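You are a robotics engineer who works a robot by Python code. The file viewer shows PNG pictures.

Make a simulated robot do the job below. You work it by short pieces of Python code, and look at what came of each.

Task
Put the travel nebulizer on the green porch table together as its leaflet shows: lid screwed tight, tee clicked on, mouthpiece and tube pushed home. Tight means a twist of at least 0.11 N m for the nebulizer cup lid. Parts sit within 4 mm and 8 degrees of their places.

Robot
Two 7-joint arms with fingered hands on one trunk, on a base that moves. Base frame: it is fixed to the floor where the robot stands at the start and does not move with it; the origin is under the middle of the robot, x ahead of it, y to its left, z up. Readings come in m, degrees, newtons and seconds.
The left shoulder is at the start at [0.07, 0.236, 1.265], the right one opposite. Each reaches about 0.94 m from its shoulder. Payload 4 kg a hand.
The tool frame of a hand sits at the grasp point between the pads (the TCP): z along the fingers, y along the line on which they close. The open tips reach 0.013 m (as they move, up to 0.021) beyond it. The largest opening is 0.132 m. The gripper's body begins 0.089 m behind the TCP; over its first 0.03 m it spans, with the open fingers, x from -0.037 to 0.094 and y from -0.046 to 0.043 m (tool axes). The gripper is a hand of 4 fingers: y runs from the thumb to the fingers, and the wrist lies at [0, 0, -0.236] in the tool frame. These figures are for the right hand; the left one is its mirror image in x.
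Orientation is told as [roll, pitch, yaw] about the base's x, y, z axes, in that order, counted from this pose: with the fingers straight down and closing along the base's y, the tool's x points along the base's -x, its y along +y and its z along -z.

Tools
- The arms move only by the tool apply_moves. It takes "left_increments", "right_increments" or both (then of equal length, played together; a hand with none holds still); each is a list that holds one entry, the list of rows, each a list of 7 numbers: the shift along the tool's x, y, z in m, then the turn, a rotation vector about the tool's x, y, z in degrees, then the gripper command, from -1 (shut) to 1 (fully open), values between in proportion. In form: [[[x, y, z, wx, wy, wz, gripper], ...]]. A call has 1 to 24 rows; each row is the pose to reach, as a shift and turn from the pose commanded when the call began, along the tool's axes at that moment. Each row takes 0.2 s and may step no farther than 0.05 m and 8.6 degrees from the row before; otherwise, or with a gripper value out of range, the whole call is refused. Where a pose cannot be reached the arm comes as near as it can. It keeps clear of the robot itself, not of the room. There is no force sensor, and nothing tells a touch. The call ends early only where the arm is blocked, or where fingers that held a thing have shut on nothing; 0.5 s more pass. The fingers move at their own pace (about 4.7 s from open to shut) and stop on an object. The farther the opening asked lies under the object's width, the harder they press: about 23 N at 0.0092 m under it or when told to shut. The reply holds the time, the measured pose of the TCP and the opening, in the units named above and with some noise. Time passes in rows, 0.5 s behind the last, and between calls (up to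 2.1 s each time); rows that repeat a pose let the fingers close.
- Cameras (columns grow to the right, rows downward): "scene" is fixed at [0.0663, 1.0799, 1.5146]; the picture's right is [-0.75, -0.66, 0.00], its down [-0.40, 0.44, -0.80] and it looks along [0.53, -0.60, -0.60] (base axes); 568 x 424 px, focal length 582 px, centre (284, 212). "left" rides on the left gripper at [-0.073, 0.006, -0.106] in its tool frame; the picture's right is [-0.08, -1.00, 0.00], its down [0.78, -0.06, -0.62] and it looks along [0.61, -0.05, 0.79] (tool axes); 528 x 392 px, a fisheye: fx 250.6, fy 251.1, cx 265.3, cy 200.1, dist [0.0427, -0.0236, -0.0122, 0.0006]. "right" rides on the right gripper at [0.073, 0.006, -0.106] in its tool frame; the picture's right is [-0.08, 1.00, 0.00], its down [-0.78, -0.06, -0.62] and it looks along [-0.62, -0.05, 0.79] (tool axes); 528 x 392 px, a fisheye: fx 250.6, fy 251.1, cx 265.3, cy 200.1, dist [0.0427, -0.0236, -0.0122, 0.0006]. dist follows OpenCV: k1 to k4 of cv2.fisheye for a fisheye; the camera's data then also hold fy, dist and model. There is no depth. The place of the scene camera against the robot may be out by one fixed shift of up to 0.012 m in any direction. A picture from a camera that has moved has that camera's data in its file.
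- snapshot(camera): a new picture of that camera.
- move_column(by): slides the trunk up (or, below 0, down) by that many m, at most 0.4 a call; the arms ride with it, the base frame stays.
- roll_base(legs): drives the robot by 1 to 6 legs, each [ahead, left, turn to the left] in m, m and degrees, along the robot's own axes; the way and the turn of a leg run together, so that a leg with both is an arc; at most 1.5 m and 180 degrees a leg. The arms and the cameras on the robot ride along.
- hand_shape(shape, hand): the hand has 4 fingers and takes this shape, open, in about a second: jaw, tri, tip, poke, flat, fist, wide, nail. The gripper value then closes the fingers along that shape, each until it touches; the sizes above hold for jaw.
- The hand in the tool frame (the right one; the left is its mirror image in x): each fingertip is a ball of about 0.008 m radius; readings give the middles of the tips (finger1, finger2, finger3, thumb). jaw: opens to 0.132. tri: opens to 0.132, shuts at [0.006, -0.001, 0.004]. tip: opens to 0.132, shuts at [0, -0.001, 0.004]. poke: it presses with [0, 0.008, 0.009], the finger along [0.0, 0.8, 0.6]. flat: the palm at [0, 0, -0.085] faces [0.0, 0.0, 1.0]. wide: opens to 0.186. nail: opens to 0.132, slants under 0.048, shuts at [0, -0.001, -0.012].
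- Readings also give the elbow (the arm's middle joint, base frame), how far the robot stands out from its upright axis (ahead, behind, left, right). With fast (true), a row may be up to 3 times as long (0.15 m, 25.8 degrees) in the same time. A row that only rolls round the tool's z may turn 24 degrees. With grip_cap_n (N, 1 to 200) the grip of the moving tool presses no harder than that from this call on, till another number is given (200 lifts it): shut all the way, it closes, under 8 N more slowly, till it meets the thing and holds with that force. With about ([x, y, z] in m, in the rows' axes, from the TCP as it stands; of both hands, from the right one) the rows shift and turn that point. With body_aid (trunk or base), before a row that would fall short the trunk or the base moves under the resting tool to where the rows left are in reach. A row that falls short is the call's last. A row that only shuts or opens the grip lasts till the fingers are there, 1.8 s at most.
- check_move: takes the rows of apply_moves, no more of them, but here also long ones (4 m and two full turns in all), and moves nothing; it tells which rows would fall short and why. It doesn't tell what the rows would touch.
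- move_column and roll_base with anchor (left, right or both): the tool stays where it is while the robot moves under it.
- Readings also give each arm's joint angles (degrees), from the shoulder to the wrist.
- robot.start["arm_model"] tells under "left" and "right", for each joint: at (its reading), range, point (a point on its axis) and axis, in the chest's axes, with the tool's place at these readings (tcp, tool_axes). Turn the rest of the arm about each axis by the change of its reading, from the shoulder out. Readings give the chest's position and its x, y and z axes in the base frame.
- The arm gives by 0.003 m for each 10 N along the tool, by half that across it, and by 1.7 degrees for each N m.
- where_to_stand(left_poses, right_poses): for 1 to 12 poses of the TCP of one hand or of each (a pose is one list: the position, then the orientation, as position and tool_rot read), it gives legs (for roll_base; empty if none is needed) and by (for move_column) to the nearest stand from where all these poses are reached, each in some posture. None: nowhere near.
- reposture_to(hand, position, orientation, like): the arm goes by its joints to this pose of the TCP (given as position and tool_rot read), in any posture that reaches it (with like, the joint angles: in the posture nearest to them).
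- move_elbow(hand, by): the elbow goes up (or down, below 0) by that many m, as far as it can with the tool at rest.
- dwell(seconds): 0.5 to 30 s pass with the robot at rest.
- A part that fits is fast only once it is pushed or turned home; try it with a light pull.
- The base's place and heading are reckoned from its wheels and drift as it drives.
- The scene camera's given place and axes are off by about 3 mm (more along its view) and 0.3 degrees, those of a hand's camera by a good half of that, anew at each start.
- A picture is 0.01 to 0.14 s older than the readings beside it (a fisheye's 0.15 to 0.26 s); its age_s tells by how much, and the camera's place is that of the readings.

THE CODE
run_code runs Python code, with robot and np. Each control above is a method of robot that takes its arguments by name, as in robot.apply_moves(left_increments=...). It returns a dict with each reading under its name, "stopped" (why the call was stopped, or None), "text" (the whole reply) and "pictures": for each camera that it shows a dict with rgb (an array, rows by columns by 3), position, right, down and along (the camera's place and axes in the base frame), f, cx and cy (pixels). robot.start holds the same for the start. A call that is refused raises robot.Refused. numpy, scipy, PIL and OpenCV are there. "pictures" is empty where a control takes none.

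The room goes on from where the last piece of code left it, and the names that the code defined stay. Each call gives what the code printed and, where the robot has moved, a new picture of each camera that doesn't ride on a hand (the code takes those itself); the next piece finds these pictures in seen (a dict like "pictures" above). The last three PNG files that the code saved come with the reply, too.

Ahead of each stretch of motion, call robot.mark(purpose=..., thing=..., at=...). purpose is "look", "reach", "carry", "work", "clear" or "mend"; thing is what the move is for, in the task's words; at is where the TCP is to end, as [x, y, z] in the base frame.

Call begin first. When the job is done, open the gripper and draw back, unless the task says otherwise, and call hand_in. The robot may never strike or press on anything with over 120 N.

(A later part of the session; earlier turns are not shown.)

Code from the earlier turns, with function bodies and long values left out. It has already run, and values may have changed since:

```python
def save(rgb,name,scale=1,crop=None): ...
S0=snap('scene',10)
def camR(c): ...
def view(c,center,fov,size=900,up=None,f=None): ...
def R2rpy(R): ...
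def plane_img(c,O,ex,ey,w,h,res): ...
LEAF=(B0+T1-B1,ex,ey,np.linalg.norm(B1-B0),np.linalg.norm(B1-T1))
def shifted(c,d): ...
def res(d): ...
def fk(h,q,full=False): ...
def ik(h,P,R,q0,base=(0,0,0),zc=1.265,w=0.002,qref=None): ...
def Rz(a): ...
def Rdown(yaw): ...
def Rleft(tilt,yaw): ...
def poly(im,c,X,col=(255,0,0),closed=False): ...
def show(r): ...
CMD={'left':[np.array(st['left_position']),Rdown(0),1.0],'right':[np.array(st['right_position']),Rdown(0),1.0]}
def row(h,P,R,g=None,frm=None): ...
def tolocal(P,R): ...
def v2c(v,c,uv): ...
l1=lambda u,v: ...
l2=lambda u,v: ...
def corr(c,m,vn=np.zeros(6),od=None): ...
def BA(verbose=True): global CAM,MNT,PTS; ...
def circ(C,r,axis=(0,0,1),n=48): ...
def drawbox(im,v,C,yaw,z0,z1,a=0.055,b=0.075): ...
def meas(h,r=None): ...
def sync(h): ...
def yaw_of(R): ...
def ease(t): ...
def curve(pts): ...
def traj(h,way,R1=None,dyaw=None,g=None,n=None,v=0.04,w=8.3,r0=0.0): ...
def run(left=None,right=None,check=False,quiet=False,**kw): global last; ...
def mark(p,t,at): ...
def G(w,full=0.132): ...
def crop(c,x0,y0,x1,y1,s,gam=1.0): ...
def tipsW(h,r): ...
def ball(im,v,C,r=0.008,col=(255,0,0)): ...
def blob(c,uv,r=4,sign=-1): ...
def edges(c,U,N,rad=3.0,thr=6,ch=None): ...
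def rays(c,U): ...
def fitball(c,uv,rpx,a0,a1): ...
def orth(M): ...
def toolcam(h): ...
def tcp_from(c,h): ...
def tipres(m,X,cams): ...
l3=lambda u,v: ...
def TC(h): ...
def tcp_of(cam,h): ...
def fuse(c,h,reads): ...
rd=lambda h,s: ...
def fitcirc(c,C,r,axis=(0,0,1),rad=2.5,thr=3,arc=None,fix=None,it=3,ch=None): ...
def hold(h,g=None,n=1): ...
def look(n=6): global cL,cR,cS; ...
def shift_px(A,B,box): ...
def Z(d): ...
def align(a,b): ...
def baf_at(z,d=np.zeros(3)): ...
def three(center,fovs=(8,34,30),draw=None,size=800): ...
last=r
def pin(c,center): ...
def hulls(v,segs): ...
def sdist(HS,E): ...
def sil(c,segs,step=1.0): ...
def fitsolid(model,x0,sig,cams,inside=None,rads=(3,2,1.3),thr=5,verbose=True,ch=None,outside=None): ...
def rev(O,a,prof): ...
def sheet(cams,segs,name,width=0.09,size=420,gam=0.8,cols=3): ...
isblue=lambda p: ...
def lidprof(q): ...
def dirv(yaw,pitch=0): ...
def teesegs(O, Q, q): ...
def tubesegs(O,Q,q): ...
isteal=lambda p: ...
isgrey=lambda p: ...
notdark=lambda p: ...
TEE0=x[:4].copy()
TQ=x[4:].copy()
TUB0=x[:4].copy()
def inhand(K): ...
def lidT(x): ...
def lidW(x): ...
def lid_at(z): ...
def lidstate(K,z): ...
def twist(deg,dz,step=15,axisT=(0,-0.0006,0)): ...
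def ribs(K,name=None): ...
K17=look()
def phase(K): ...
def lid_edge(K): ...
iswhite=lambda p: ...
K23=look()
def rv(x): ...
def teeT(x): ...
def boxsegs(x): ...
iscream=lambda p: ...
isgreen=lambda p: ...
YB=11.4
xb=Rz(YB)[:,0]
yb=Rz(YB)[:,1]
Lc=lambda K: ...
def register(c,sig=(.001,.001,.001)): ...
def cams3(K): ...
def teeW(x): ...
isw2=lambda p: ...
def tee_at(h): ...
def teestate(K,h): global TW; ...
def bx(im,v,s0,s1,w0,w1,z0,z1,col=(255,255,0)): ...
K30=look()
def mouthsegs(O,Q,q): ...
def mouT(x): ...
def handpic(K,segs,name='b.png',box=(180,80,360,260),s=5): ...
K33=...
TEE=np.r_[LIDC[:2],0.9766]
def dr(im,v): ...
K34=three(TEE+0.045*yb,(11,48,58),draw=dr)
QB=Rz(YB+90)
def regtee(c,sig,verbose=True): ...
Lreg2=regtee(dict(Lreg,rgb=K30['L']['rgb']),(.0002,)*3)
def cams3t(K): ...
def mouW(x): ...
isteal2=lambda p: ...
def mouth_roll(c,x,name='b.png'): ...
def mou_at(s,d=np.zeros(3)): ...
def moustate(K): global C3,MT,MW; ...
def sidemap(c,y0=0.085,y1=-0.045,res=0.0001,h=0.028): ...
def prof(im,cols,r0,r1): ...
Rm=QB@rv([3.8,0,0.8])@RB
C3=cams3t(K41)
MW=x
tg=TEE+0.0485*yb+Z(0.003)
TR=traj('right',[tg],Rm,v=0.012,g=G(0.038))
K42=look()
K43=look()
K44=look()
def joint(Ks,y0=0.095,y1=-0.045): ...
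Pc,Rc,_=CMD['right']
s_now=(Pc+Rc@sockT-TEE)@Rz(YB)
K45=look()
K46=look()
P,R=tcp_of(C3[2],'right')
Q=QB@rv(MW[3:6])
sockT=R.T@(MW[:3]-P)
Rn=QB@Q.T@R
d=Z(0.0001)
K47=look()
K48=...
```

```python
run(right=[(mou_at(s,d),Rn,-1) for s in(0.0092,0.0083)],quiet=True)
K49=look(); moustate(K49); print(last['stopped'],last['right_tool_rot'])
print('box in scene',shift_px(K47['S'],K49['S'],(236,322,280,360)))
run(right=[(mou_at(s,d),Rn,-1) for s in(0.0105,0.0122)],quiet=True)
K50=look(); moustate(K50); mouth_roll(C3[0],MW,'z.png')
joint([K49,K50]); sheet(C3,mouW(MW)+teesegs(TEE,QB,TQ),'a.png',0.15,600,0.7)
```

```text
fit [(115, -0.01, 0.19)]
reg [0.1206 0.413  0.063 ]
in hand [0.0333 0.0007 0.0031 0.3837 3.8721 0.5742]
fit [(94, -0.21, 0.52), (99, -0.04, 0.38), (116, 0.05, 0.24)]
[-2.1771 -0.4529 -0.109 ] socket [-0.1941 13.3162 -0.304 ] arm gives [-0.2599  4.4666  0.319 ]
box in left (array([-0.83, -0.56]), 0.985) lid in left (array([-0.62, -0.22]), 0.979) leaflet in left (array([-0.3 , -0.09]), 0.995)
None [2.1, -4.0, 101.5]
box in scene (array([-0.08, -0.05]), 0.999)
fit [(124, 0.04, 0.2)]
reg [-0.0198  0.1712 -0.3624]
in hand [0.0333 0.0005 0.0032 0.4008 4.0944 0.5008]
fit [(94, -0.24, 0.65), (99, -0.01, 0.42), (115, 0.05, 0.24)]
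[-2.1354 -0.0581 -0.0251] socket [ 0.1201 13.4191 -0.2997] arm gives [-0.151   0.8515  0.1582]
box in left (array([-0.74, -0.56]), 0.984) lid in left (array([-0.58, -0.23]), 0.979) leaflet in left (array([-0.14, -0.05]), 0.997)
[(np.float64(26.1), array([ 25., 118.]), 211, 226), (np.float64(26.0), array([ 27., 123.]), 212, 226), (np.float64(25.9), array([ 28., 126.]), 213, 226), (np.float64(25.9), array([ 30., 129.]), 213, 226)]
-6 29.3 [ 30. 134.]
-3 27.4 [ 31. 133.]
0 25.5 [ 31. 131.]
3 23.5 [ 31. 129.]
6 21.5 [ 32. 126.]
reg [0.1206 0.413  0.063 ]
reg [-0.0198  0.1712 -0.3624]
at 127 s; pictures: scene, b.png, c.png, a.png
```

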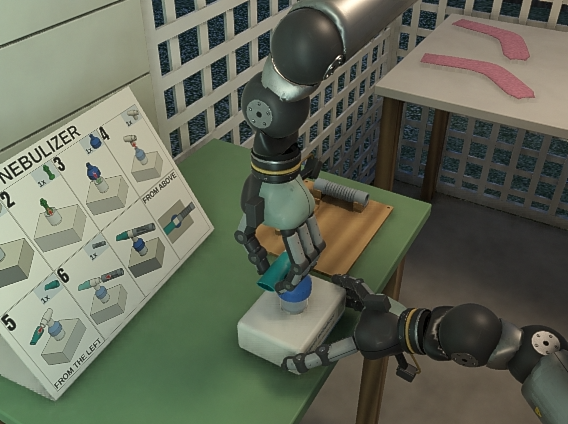

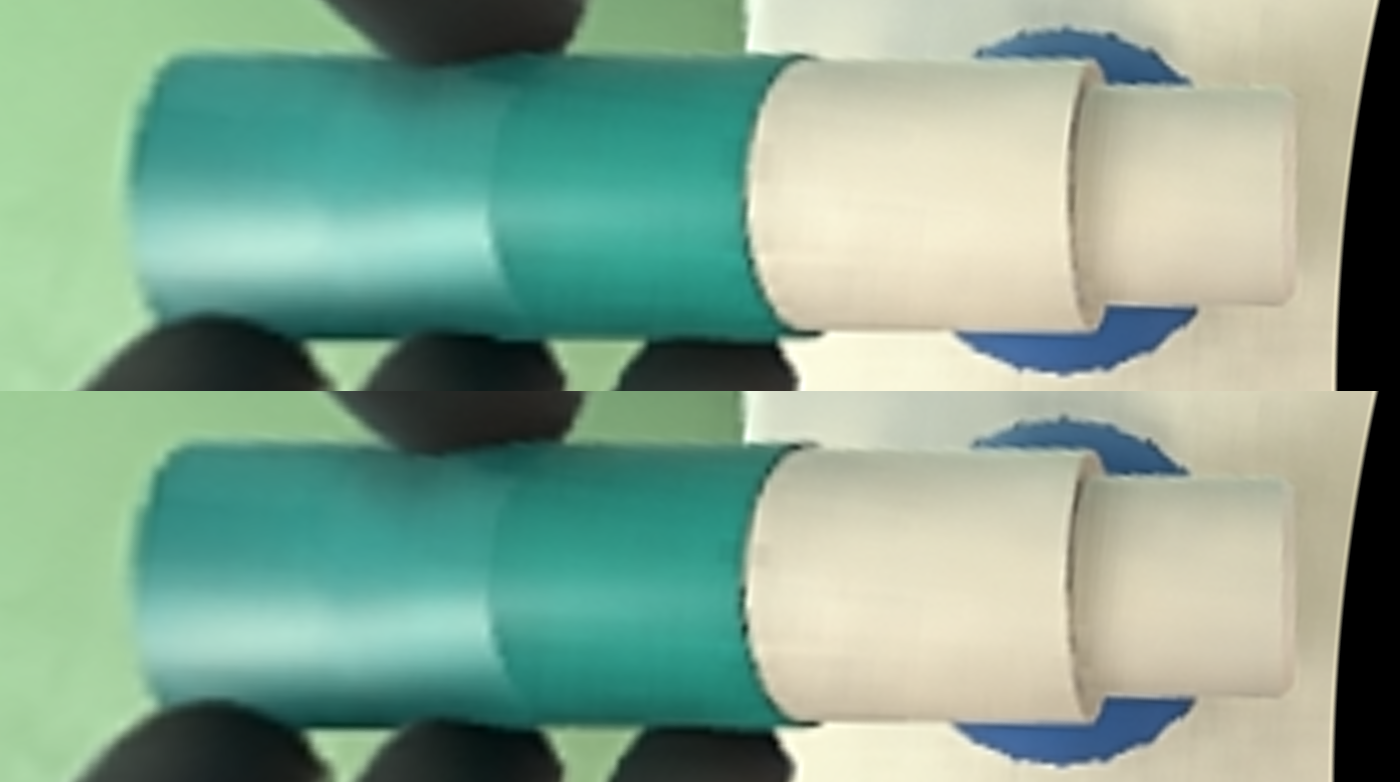

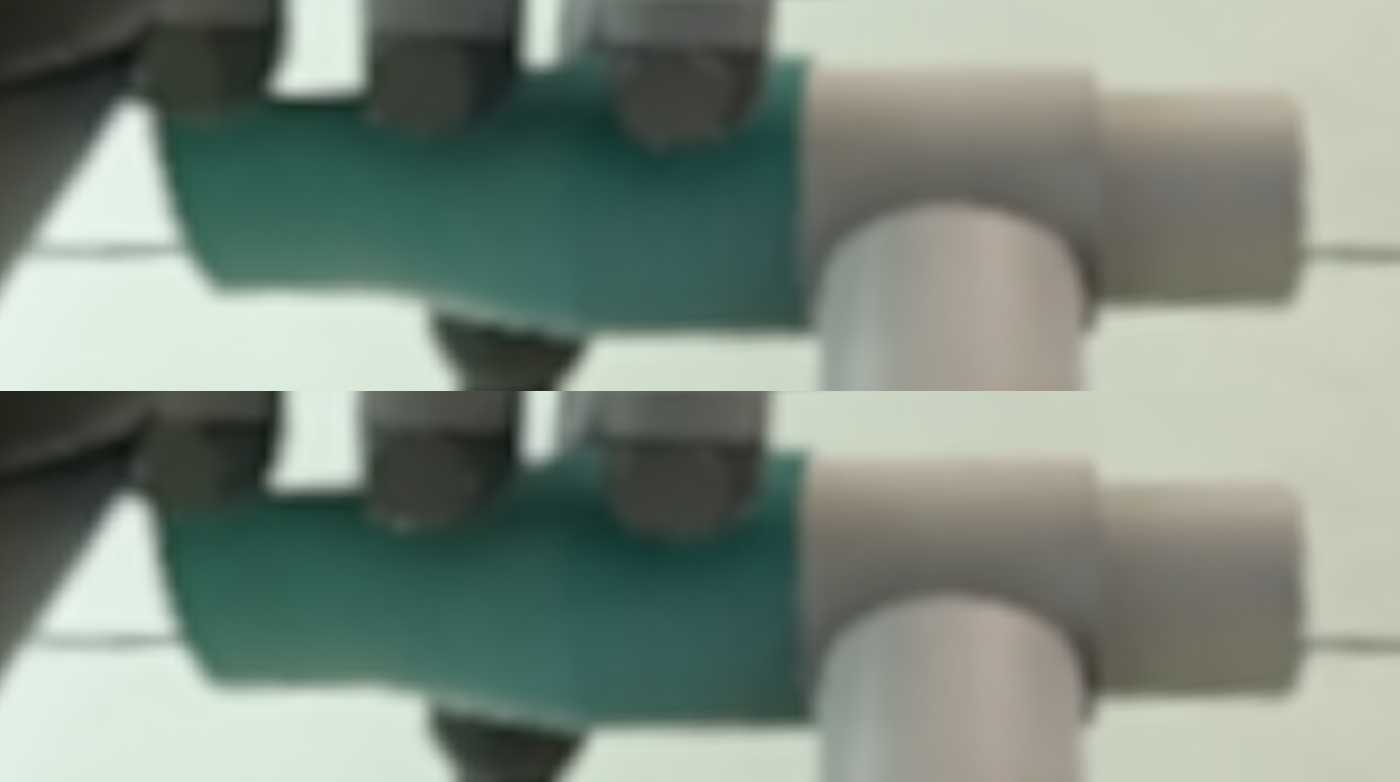

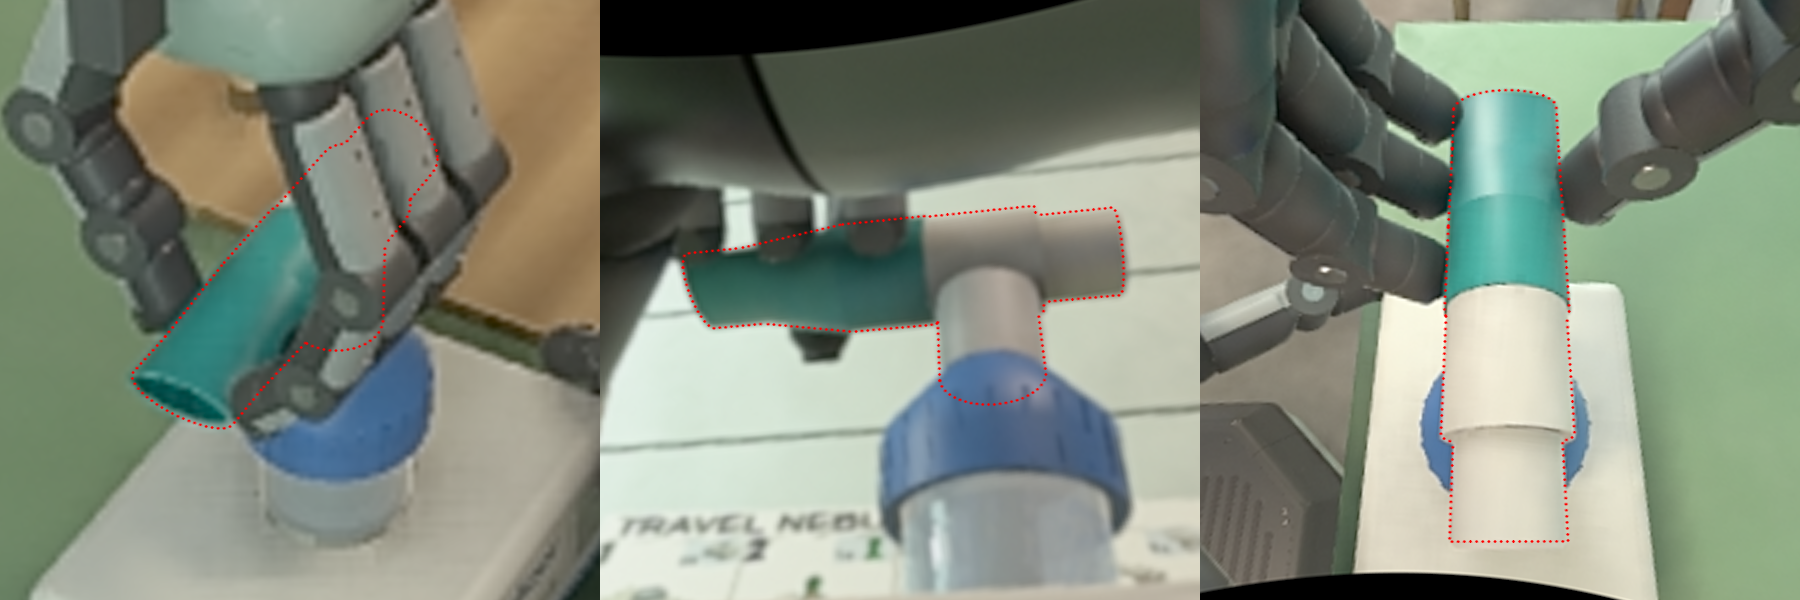

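```python
run(right=[(mou_at(0.0125,d),Rn,-1)],quiet=True,grip_cap_n=2); print(last['right_gripper_width'],K50['st']['right_gripper_width'],last['stopped'])
K51=look(); moustate(K51); print(last['right_fingertips'],K50['st']['right_fingertips'])
print('thumb',shift_px(K50['R'],K51['R'],(180,180,225,230)),'finger1',shift_px(K50['R'],K51['R'],(300,120,360,150)))
joint([K50,K51])
```

```text
0.0247 0.0249 None
fit [(125, 0.01, 0.2)]
reg [ 0.0366  0.1674 -0.0221]
in hand [0.0331 0.0005 0.0033 0.4134 4.3306 0.5743]
fit [(99, -0.1, 0.6), (106, -0.05, 0.37), (114, 0.05, 0.24)]
[-2.6468 -0.1276 -0.05  ] socket [ 0.1128 13.418  -0.095 ] arm gives [-0.111   0.5334  0.5957]
box in left (array([-0.74, -0.57]), 0.984) lid in left (array([-0.59, -0.22]), 0.979) leaflet in left (array([-0.13, -0.02]), 0.998)
[[0.0226, 0.0216, 0.0049], [0.0001, 0.0202, 0.0055], [-0.0226, 0.0205, 0.005], [0.0002, -0.02, 0.0041]] [[0.023, 0.0203, 0.005], [0.0001, 0.0202, 0.0055], [-0.023, 0.0191, 0.0042], [-0.0008, -0.0206, 0.0032]]
thumb (array([-0.37, -0.01]), 0.995) finger1 (array([ 0.23, -0.13]), 0.992)
reg [-0.0198  0.1712 -0.3624]
reg [ 0.0366  0.1674 -0.0221]
at 127 s; pictures: scene, a.png, b.png, c.png
```

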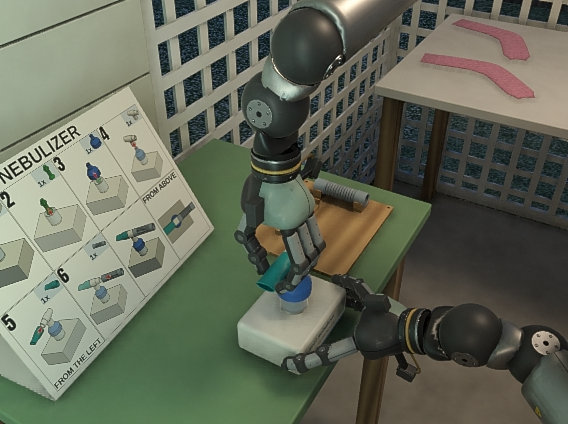

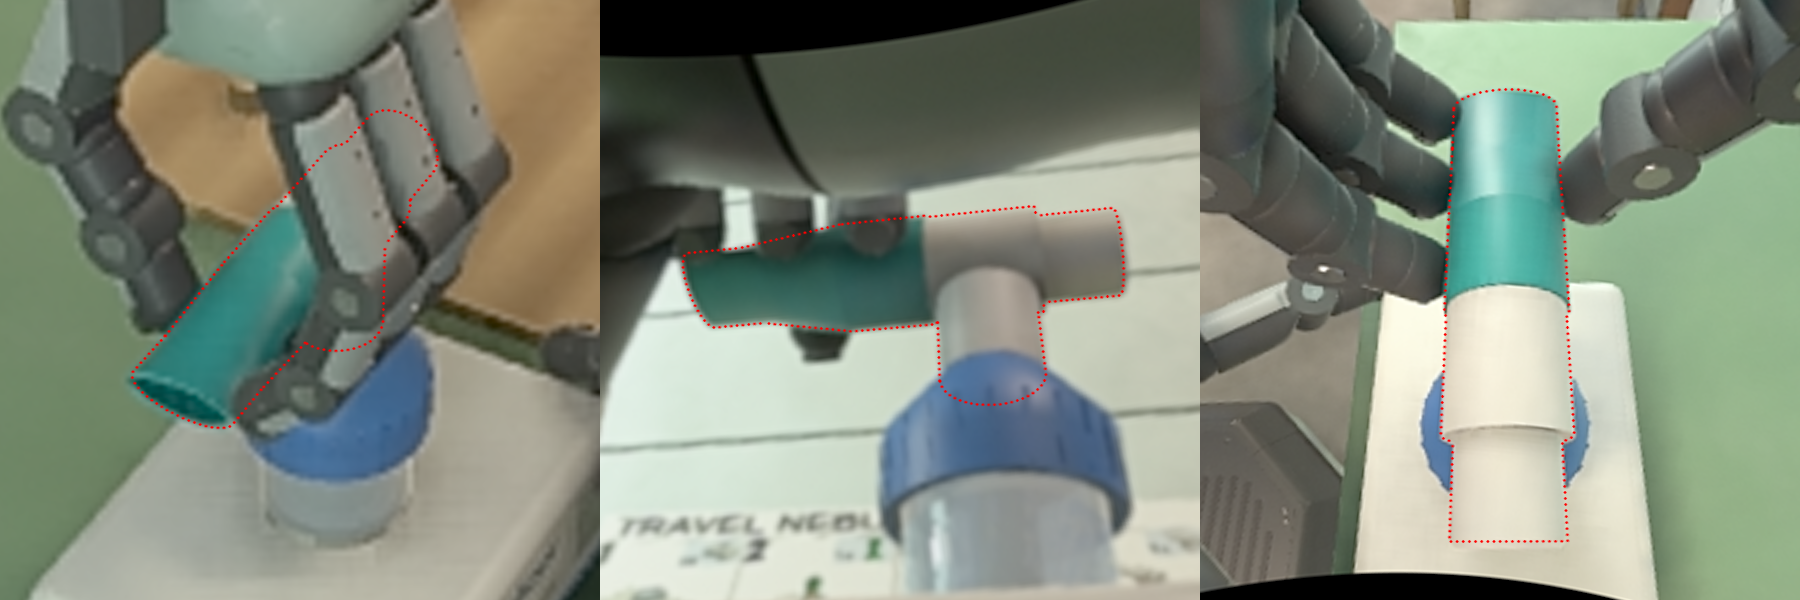

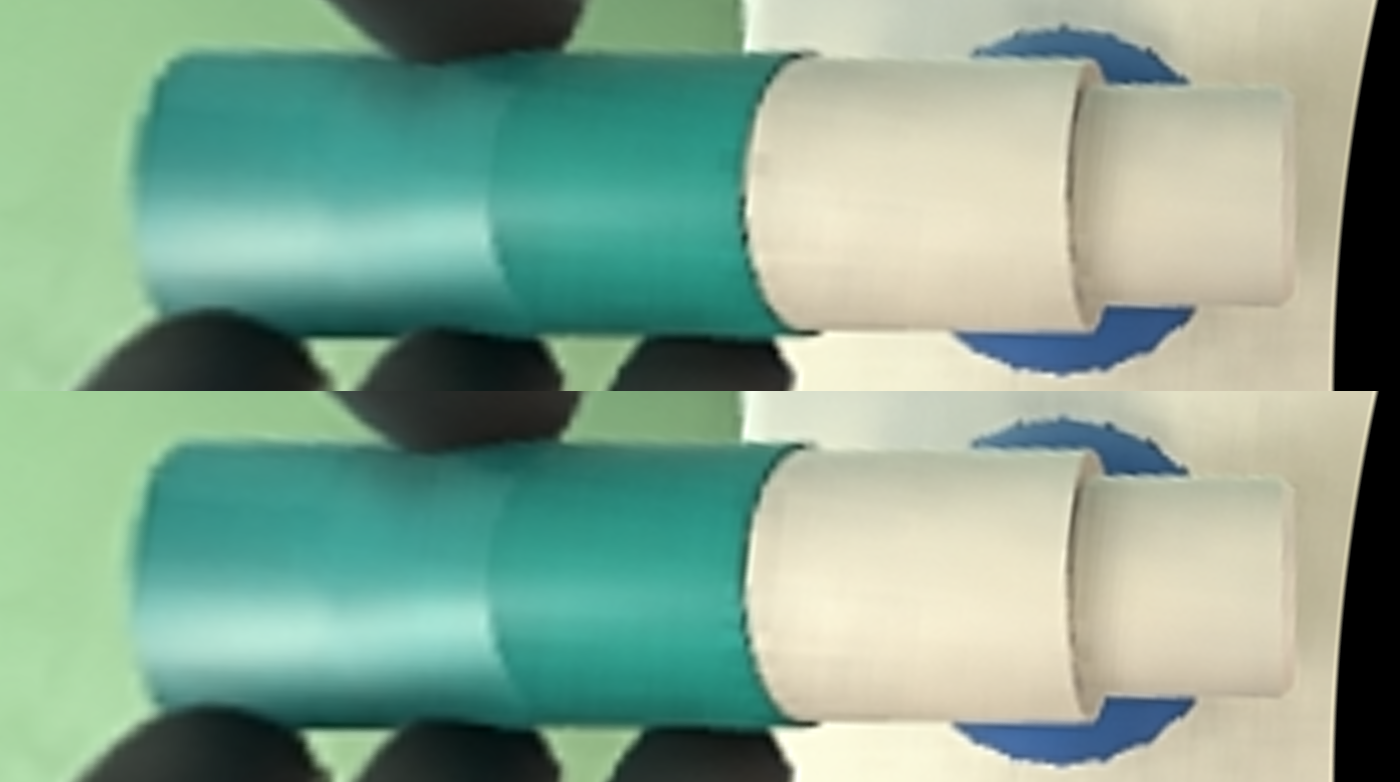

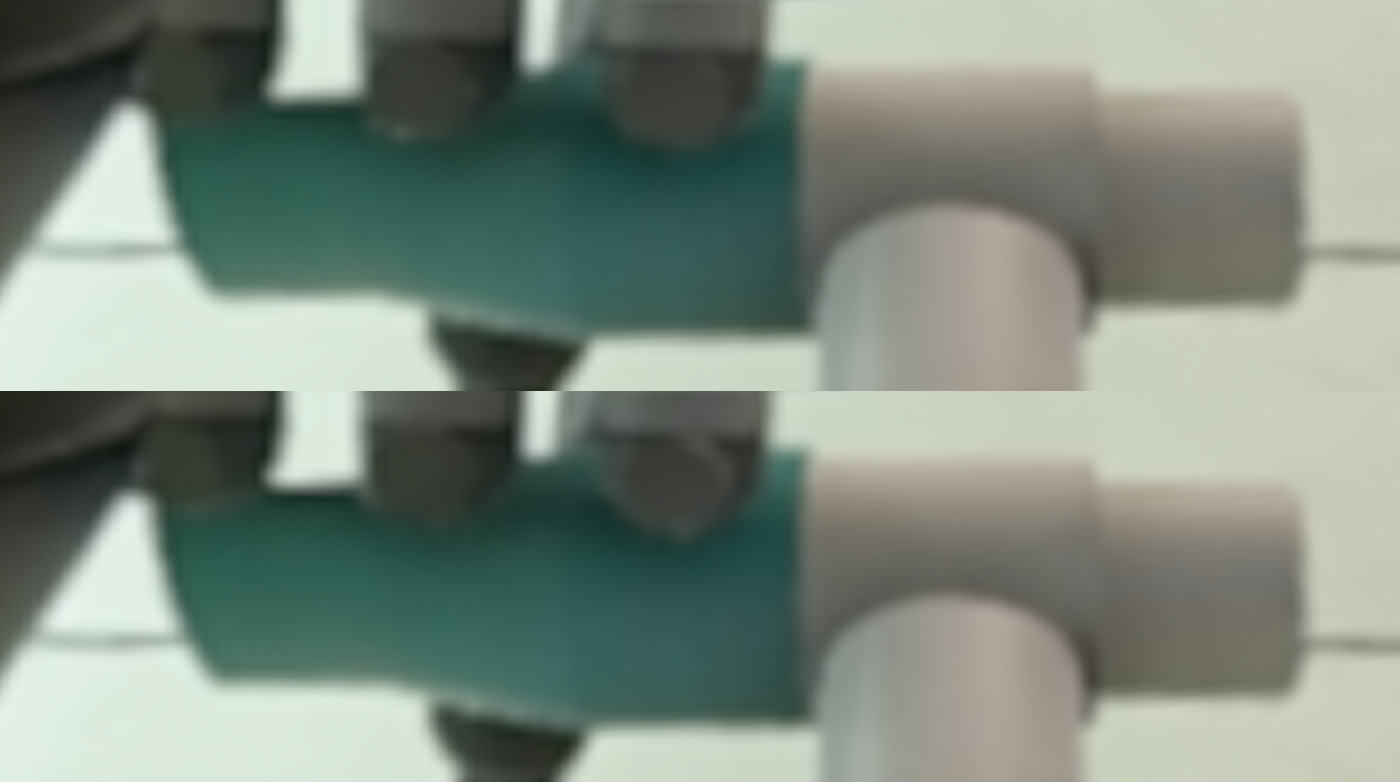

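```python
K52=look()
for nm,K in[('10N',K33),('23N',K34),('50',K50),('51',K51),('52',K52)]:
    print(nm,'thumb',shift_px(K50['R'],K['R'],(180,180,225,230)),'finger1',shift_px(K50['R'],K['R'],(300,120,360,150)),'finger3',shift_px(K50['R'],K['R'],(300,195,335,240)))
```

```text
10N thumb (array([-2.3 ,  0.47]), 0.709) finger1 (array([ 2.08, -0.29]), 0.534) finger3 (array([-0.53, -0.85]), 0.953)
23N thumb (array([-1.71,  0.52]), 0.985) finger1 (array([-0.53, -0.26]), 0.678) finger3 (array([-1.76, -0.83]), 0.982)
50 thumb (array([0., 0.]), 1.0) finger1 (array([0., 0.]), 1.0) finger3 (array([0., 0.]), 1.0)
51 thumb (array([-0.37, -0.01]), 0.995) finger1 (array([ 0.23, -0.13]), 0.992) finger3 (array([ 0.37, -0.3 ]), 0.994)
52 thumb (array([-0.37, -0.02]), 0.995) finger1 (array([ 0.24, -0.14]), 0.992) finger3 (array([ 0.38, -0.3 ]), 0.994)
at 127 s; pictures: none, as the robot has not moved
```

```python
g_=G(0.025)
run(right=[(mou_at(0.0125,d),Rn,g_)],quiet=True,grip_cap_n=2); print(last['right_gripper_width'],last['time_s'])
K52=look(); print('thumb',shift_px(K50['R'],K52['R'],(180,180,225,230)),'finger1',shift_px(K50['R'],K52['R'],(300,120,360,150)),'finger3',shift_px(K50['R'],K52['R'],(300,195,335,240)))
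run(right=[(mou_at(s,d),Rn,g_) for s in(0.0133,0.0141)],quiet=True); print(last['right_gripper_width'],last['time_s'])
K53=look(); moustate(K53); print('thumb',shift_px(K50['R'],K53['R'],(180,180,225,230)),'finger1',shift_px(K50['R'],K53['R'],(300,120,360,150)),'finger3',shift_px(K50['R'],K53['R'],(300,195,335,240)))
print('palm',shift_px(K52['S'],K53['S'],(250,185,305,240)))
joint([K50,K52,K53])
```

```text
0.0267 128.0
thumb (array([-2.74, -0.49]), 0.977) finger1 (array([ 1.14, -0.34]), 0.945) finger3 (array([ 1.6 , -0.76]), 0.99)
0.026 128.7
fit [(121, 0.0, 0.18)]
reg [-0.3789  0.5375 -1.271 ]
in hand [0.0325 0.0008 0.0033 0.4401 5.304  1.1088]
fit [(100, -0.19, 0.52), (113, -0.05, 0.41), (120, 0.12, 0.25)]
[-4.2135  1.5407 -0.527 ] socket [ 0.0071 14.5656 -0.2858] arm gives [ 0.1131 -0.43   -0.2016]
box in left (array([-0.69, -0.58]), 0.984) lid in left (array([-0.54, -0.23]), 0.976) leaflet in left (array([-0.07, -0.02]), 0.999)
thumb (array([-3.47,  0.4 ]), 0.987) finger1 (array([ 1.68, -0.63]), 0.944) finger3 (array([ 1.6 , -1.41]), 0.967)
palm (array([-0.33,  0.76]), 0.991)
reg [-0.0198  0.1712 -0.3624]
reg [0.1074 0.6653 0.114 ]
reg [-0.3789  0.5375 -1.271 ]
at 129 s; pictures: scene, a.png, b.png, c.png
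```

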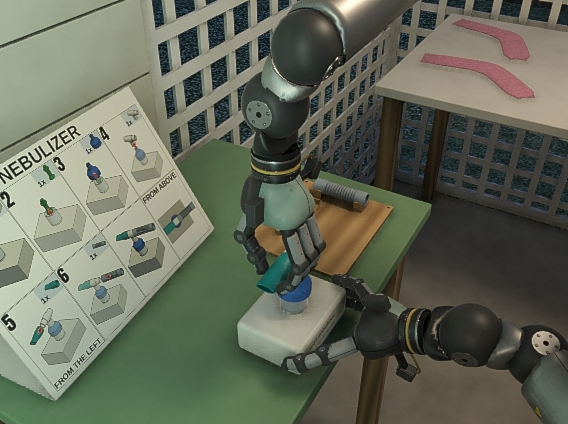

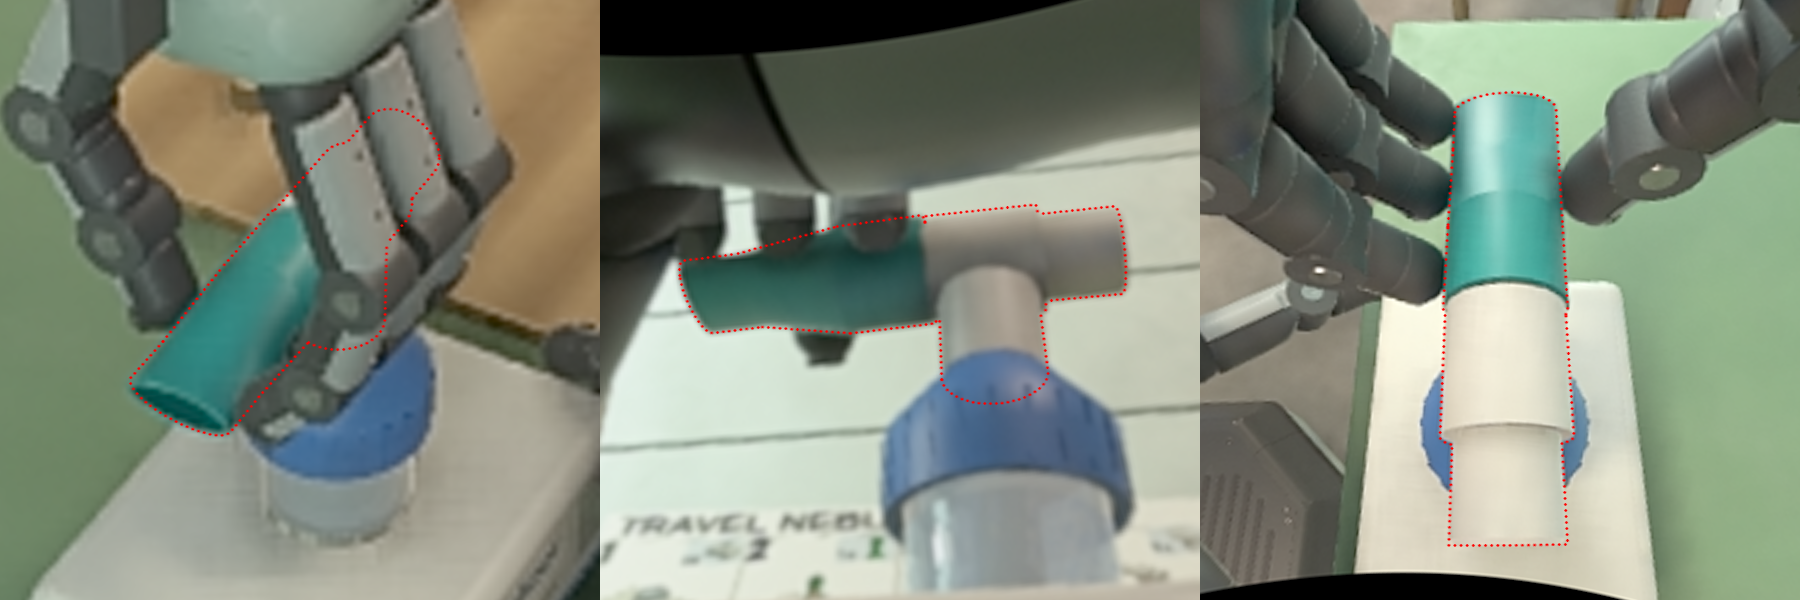

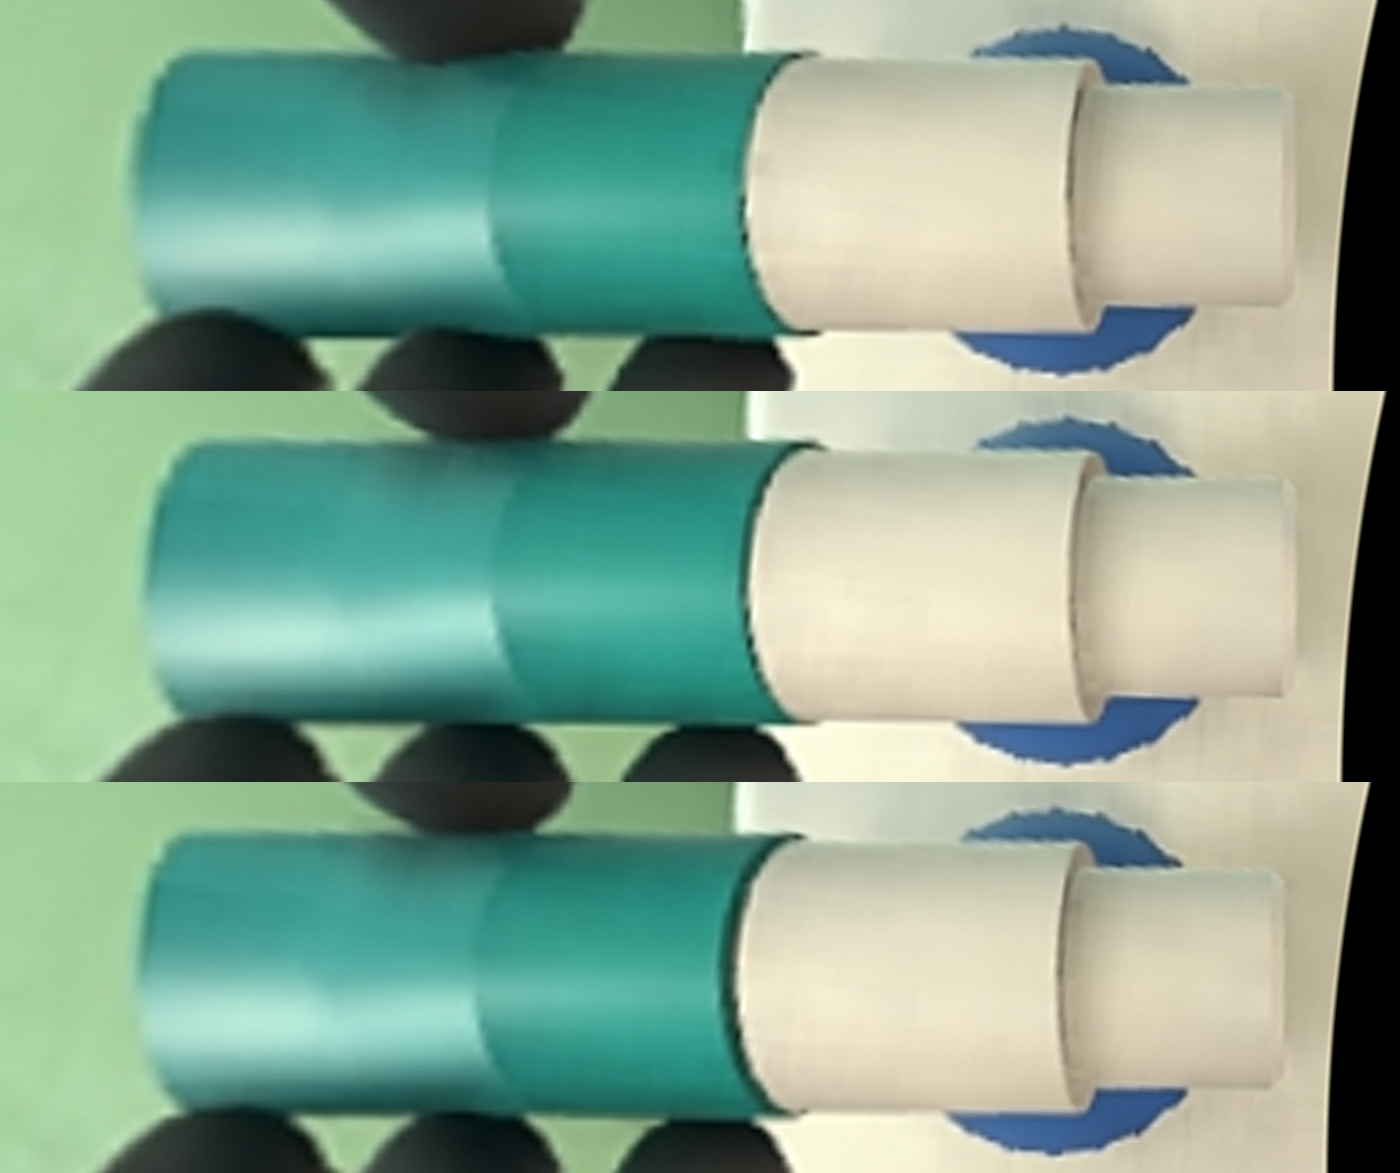

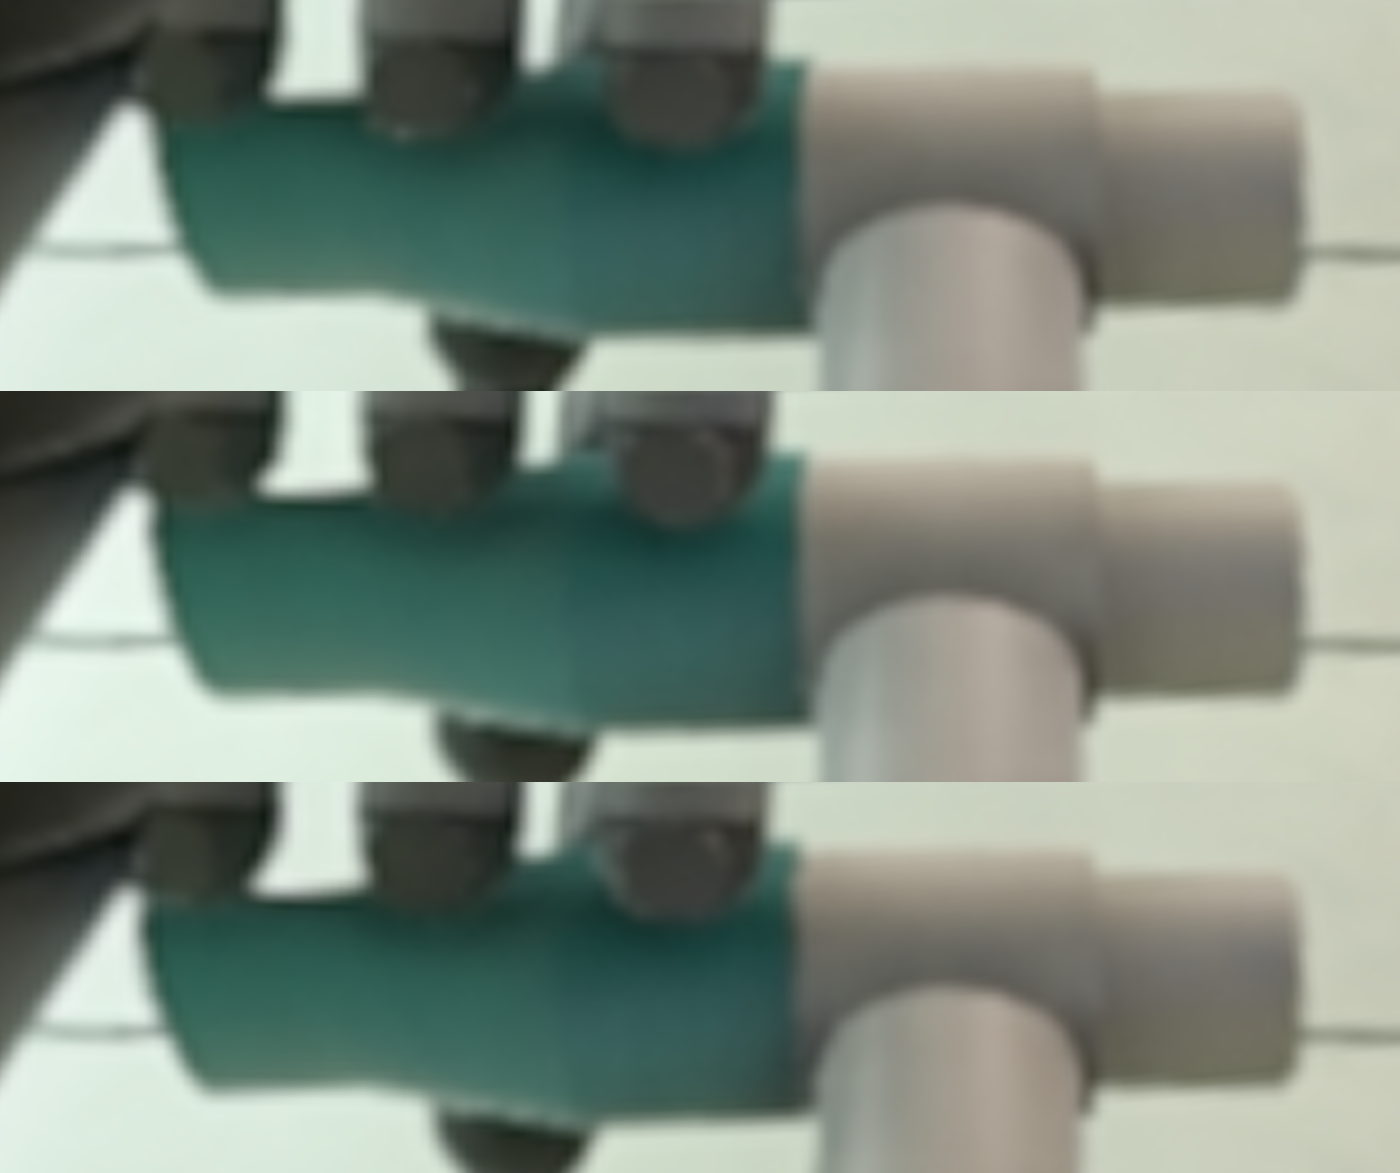

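```python
run(right=[(mou_at(0.0141,d),Rn,-1)],quiet=True,grip_cap_n=2); print(last['right_gripper_width'],last['time_s'])
K54=look(); moustate(K54); print('thumb',shift_px(K50['R'],K54['R'],(180,180,225,230)),'finger1',shift_px(K50['R'],K54['R'],(300,120,360,150)))
run(right=[(mou_at(s,d),Rn,-1) for s in(0.015,0.016,0.017,0.018)],quiet=True); print(last['right_gripper_width'],last['time_s'])
K55=look(); moustate(K55); print('thumb',shift_px(K50['R'],K55['R'],(180,180,225,230)),'finger1',shift_px(K50['R'],K55['R'],(300,120,360,150)))
joint([K54,K55])
```

```text
0.0256 129.1
fit [(129, 0.02, 0.18)]
reg [-0.661  -0.1152 -0.3204]
in hand [0.0318 0.0004 0.0033 0.4612 6.2996 0.6733]
fit [(100, -0.24, 0.57), (125, -0.1, 0.38), (122, 0.09, 0.24)]
[-3.3656  2.0156  0.1423] socket [ 0.0642 15.2429  0.0049] arm gives [-0.3842 -0.8887  0.8547]
box in left (array([-0.67, -0.56]), 0.984) lid in left (array([-0.53, -0.21]), 0.976) leaflet in left (array([-0.12, -0.03]), 0.999)
thumb (array([-2.82, -0.09]), 0.99) finger1 (array([ 0.87, -0.8 ]), 0.939)
0.0255 130.2
fit [(124, -0.0, 0.17)]
reg [-0.193  -0.2082 -1.277 ]
in hand [0.0323 0.0005 0.0034 0.4866 5.9566 0.5839]
fit [(101, 0.02, 0.64), (116, -0.11, 0.41), (126, -0.0, 0.24)]
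[-3.836   2.0676  0.1046] socket [ 0.1999 18.0811 -0.2482] arm gives [-0.1086 -0.9414 -0.1749]
box in left (array([-0.55, -0.53]), 0.984) lid in left (array([-0.49, -0.21]), 0.975) leaflet in left (array([-0.16, -0.05]), 0.997)
thumb (array([-2.73, -0.14]), 0.989) finger1 (array([ 0.39, -1.2 ]), 0.924)
reg [-0.661  -0.1152 -0.3204]
reg [-0.193  -0.2082 -1.277 ]
at 130 s; pictures: scene, a.png, b.png, c.png
```

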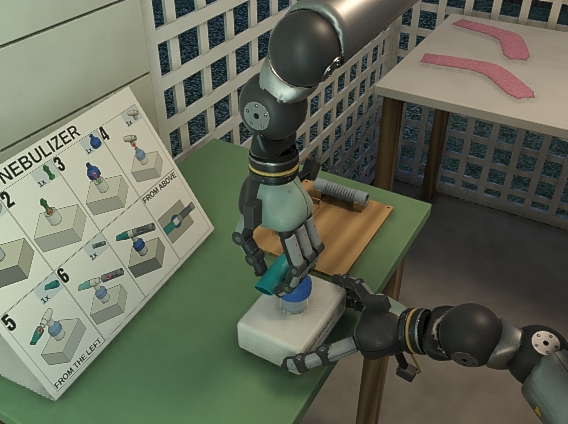

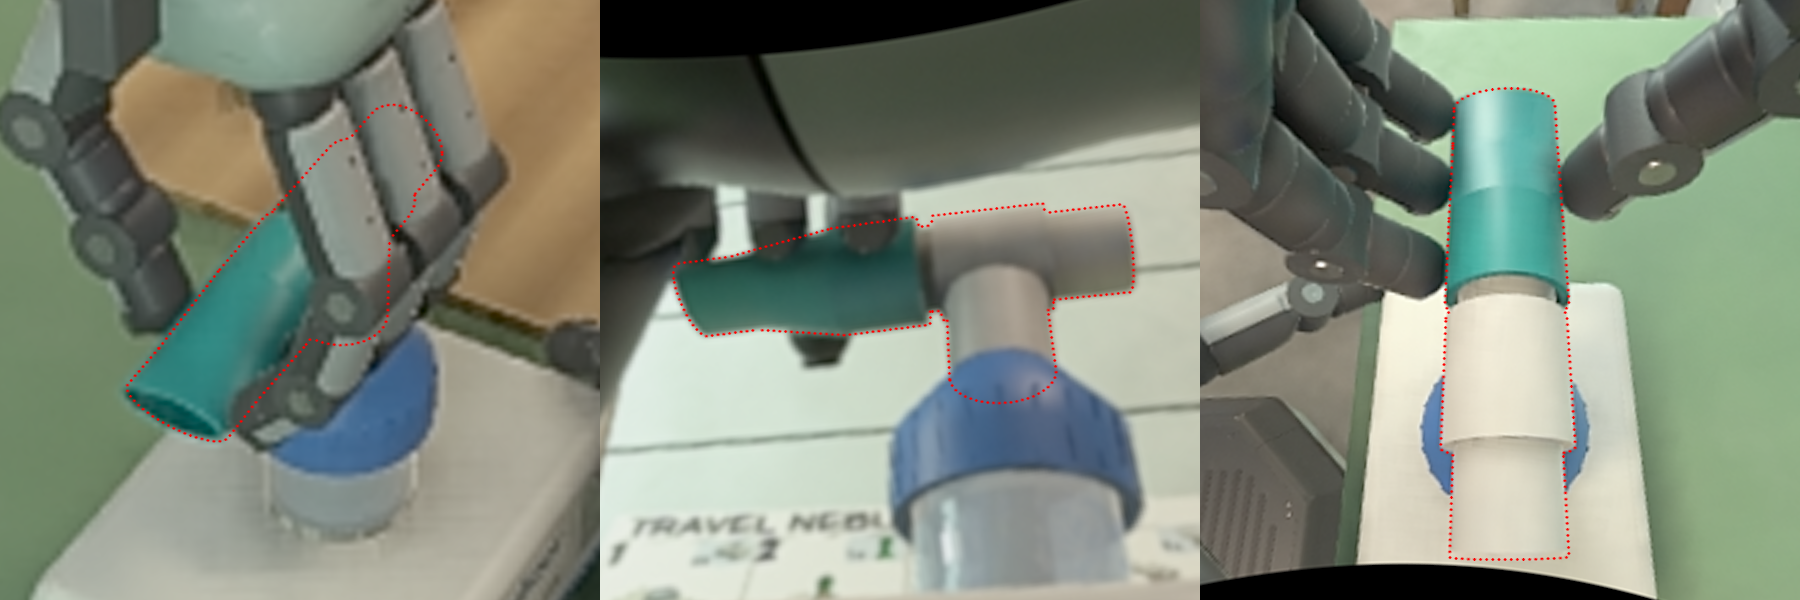

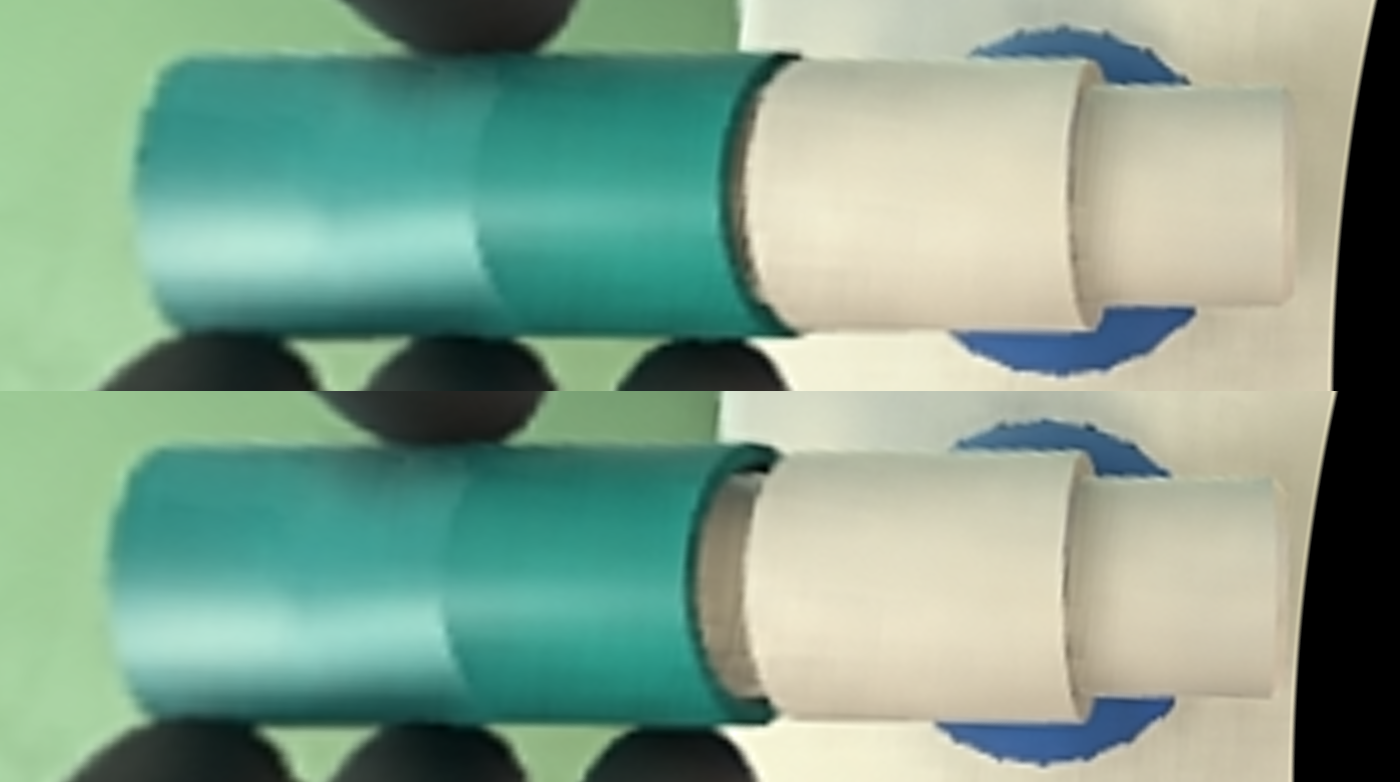

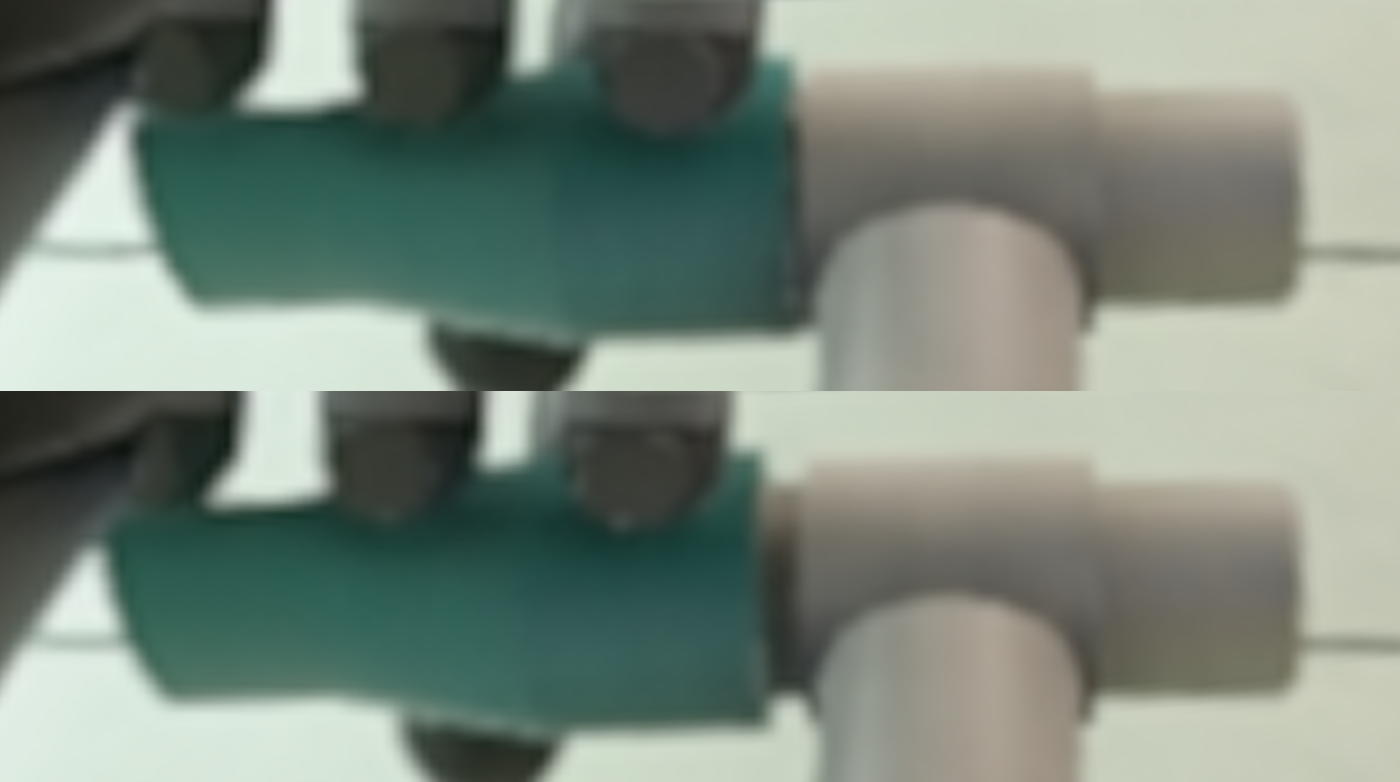

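```python
K56=look(); moustate(K56)
for nm,K,s in[('46',K46,39),('47',K47,14.5),('48',K48,10),('49',K49,8.3),('50',K50,12.2),('51',K51,12.5),('52',K52,12.5),('53',K53,14.1),('54',K54,14.1),('55',K55,18)]:
    s_=K['st']; Pk=fk('right',s_['right_joint angles'])[0]; Pk2=np.array(s_['chest axes']).T@Pk+s_['chest position']; Pk=Rz(12.63)@Pk+[-0.0188,0.441,1.265]
    print(nm,'cmd',round((mou_at(s/1000)-TEE)@yb*1000,1),'fk',round((Pk-TEE)@yb*1000,1),round((Pk2-TEE)@yb*1000,1),'tcp',round((np.array(s_['right_position'])-TEE)@yb*1000,1),s_['chest axes'][0],s_['robot x, y, heading'],s_['left_position'])
print('box since start',shift_px(S0,K56['S'],(236,330,278,358)),shift_px(S0,K56['S'],(312,270,335,295)))
ims=[]
for c,ctr in[(K23['R'],TEE0[:3]-0.033*dirv(101.8)),(K17['R'],TEE0[:3]+0.033*dirv(101.8)),(K34['R'],TEE+0.046*yb),(K30['S'],TEE+0.033*yb),(CAM['R4'],TEE0[:3]-0.033*dirv(101.8)),(CAM['L1'],TUB0[:3])]:
    dd=np.linalg.norm(ctr-c['position']); ims.append(255*(view(c,ctr,np.degrees(2*np.arctan(0.025/dd)),400,up=[0,0,1])['rgb']/255)**.6)
save(np.vstack([np.hstack(ims[:3]),np.hstack(ims[3:])]),'a.png')
O_,ex_,ey_,w_,h_=LEAF
save(plane_img(CAM['R2'],O_+np.array([-0.005,0.005,-0.005]),ex_,ey_,w_,h_,0.0003),'b.png')
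```

```text
fit [(124, 0.01, 0.17)]
reg [-0.1898 -0.2107 -1.1899]
in hand [0.0323 0.0005 0.0035 0.5134 5.8741 0.5776]
fit [(101, 0.01, 0.62), (119, -0.13, 0.42), (125, -0.0, 0.24)]
[-3.6782  2.0106  0.0854] socket [ 0.2038 18.1359 -0.265 ] arm gives [-0.1059 -0.9446 -0.0878]
box in left (array([-0.55, -0.53]), 0.984) lid in left (array([-0.49, -0.21]), 0.975) leaflet in left (array([-0.17, -0.04]), 0.997)
46 cmd 73.2 fk 71.0 70.5 tcp 73.6 [0.9758, 0.2185, -0.0016] [-0.0195, 0.439, 12.2] [0.4221, 0.6051, 0.8573]
47 cmd 48.7 fk 46.6 46.1 tcp 49.7 [0.9758, 0.2186, -0.0018] [-0.0195, 0.439, 12.2] [0.4221, 0.6051, 0.8573]
48 cmd 44.2 fk 43.8 43.4 tcp 47.5 [0.9758, 0.2188, -0.0017] [-0.0195, 0.439, 12.2] [0.4221, 0.6051, 0.8573]
49 cmd 42.5 fk 43.8 43.7 tcp 47.3 [0.9758, 0.2188, -0.0016] [-0.0195, 0.439, 12.2] [0.4221, 0.6052, 0.8573]
50 cmd 46.4 fk 44.8 43.8 tcp 47.7 [0.9759, 0.2183, -0.0016] [-0.0195, 0.4389, 12.2] [0.4222, 0.6052, 0.8573]
51 cmd 46.7 fk 45.6 44.6 tcp 47.7 [0.9758, 0.2185, -0.0016] [-0.0195, 0.4389, 12.2] [0.4221, 0.6052, 0.8573]
52 cmd 46.7 fk 44.3 44.1 tcp 46.0 [0.9758, 0.2185, -0.0015] [-0.0195, 0.439, 12.2] [0.4221, 0.6051, 0.8573]
53 cmd 48.3 fk 45.6 45.2 tcp 48.2 [0.9758, 0.2185, -0.0016] [-0.0195, 0.439, 12.2] [0.4221, 0.6051, 0.8573]
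54 cmd 48.3 fk 45.6 45.2 tcp 48.3 [0.9758, 0.2185, -0.0016] [-0.0195, 0.439, 12.2] [0.4222, 0.6051, 0.8573]
55 cmd 52.2 fk 49.7 49.3 tcp 50.8 [0.9758, 0.2185, -0.0016] [-0.0195, 0.439, 12.2] [0.4222, 0.6051, 0.8572]
box since start (array([-0.28, -0.03]), 0.997) (array([-0.36, -0.09]), 0.983)
at 130 s; pictures: a.png, b.png
```

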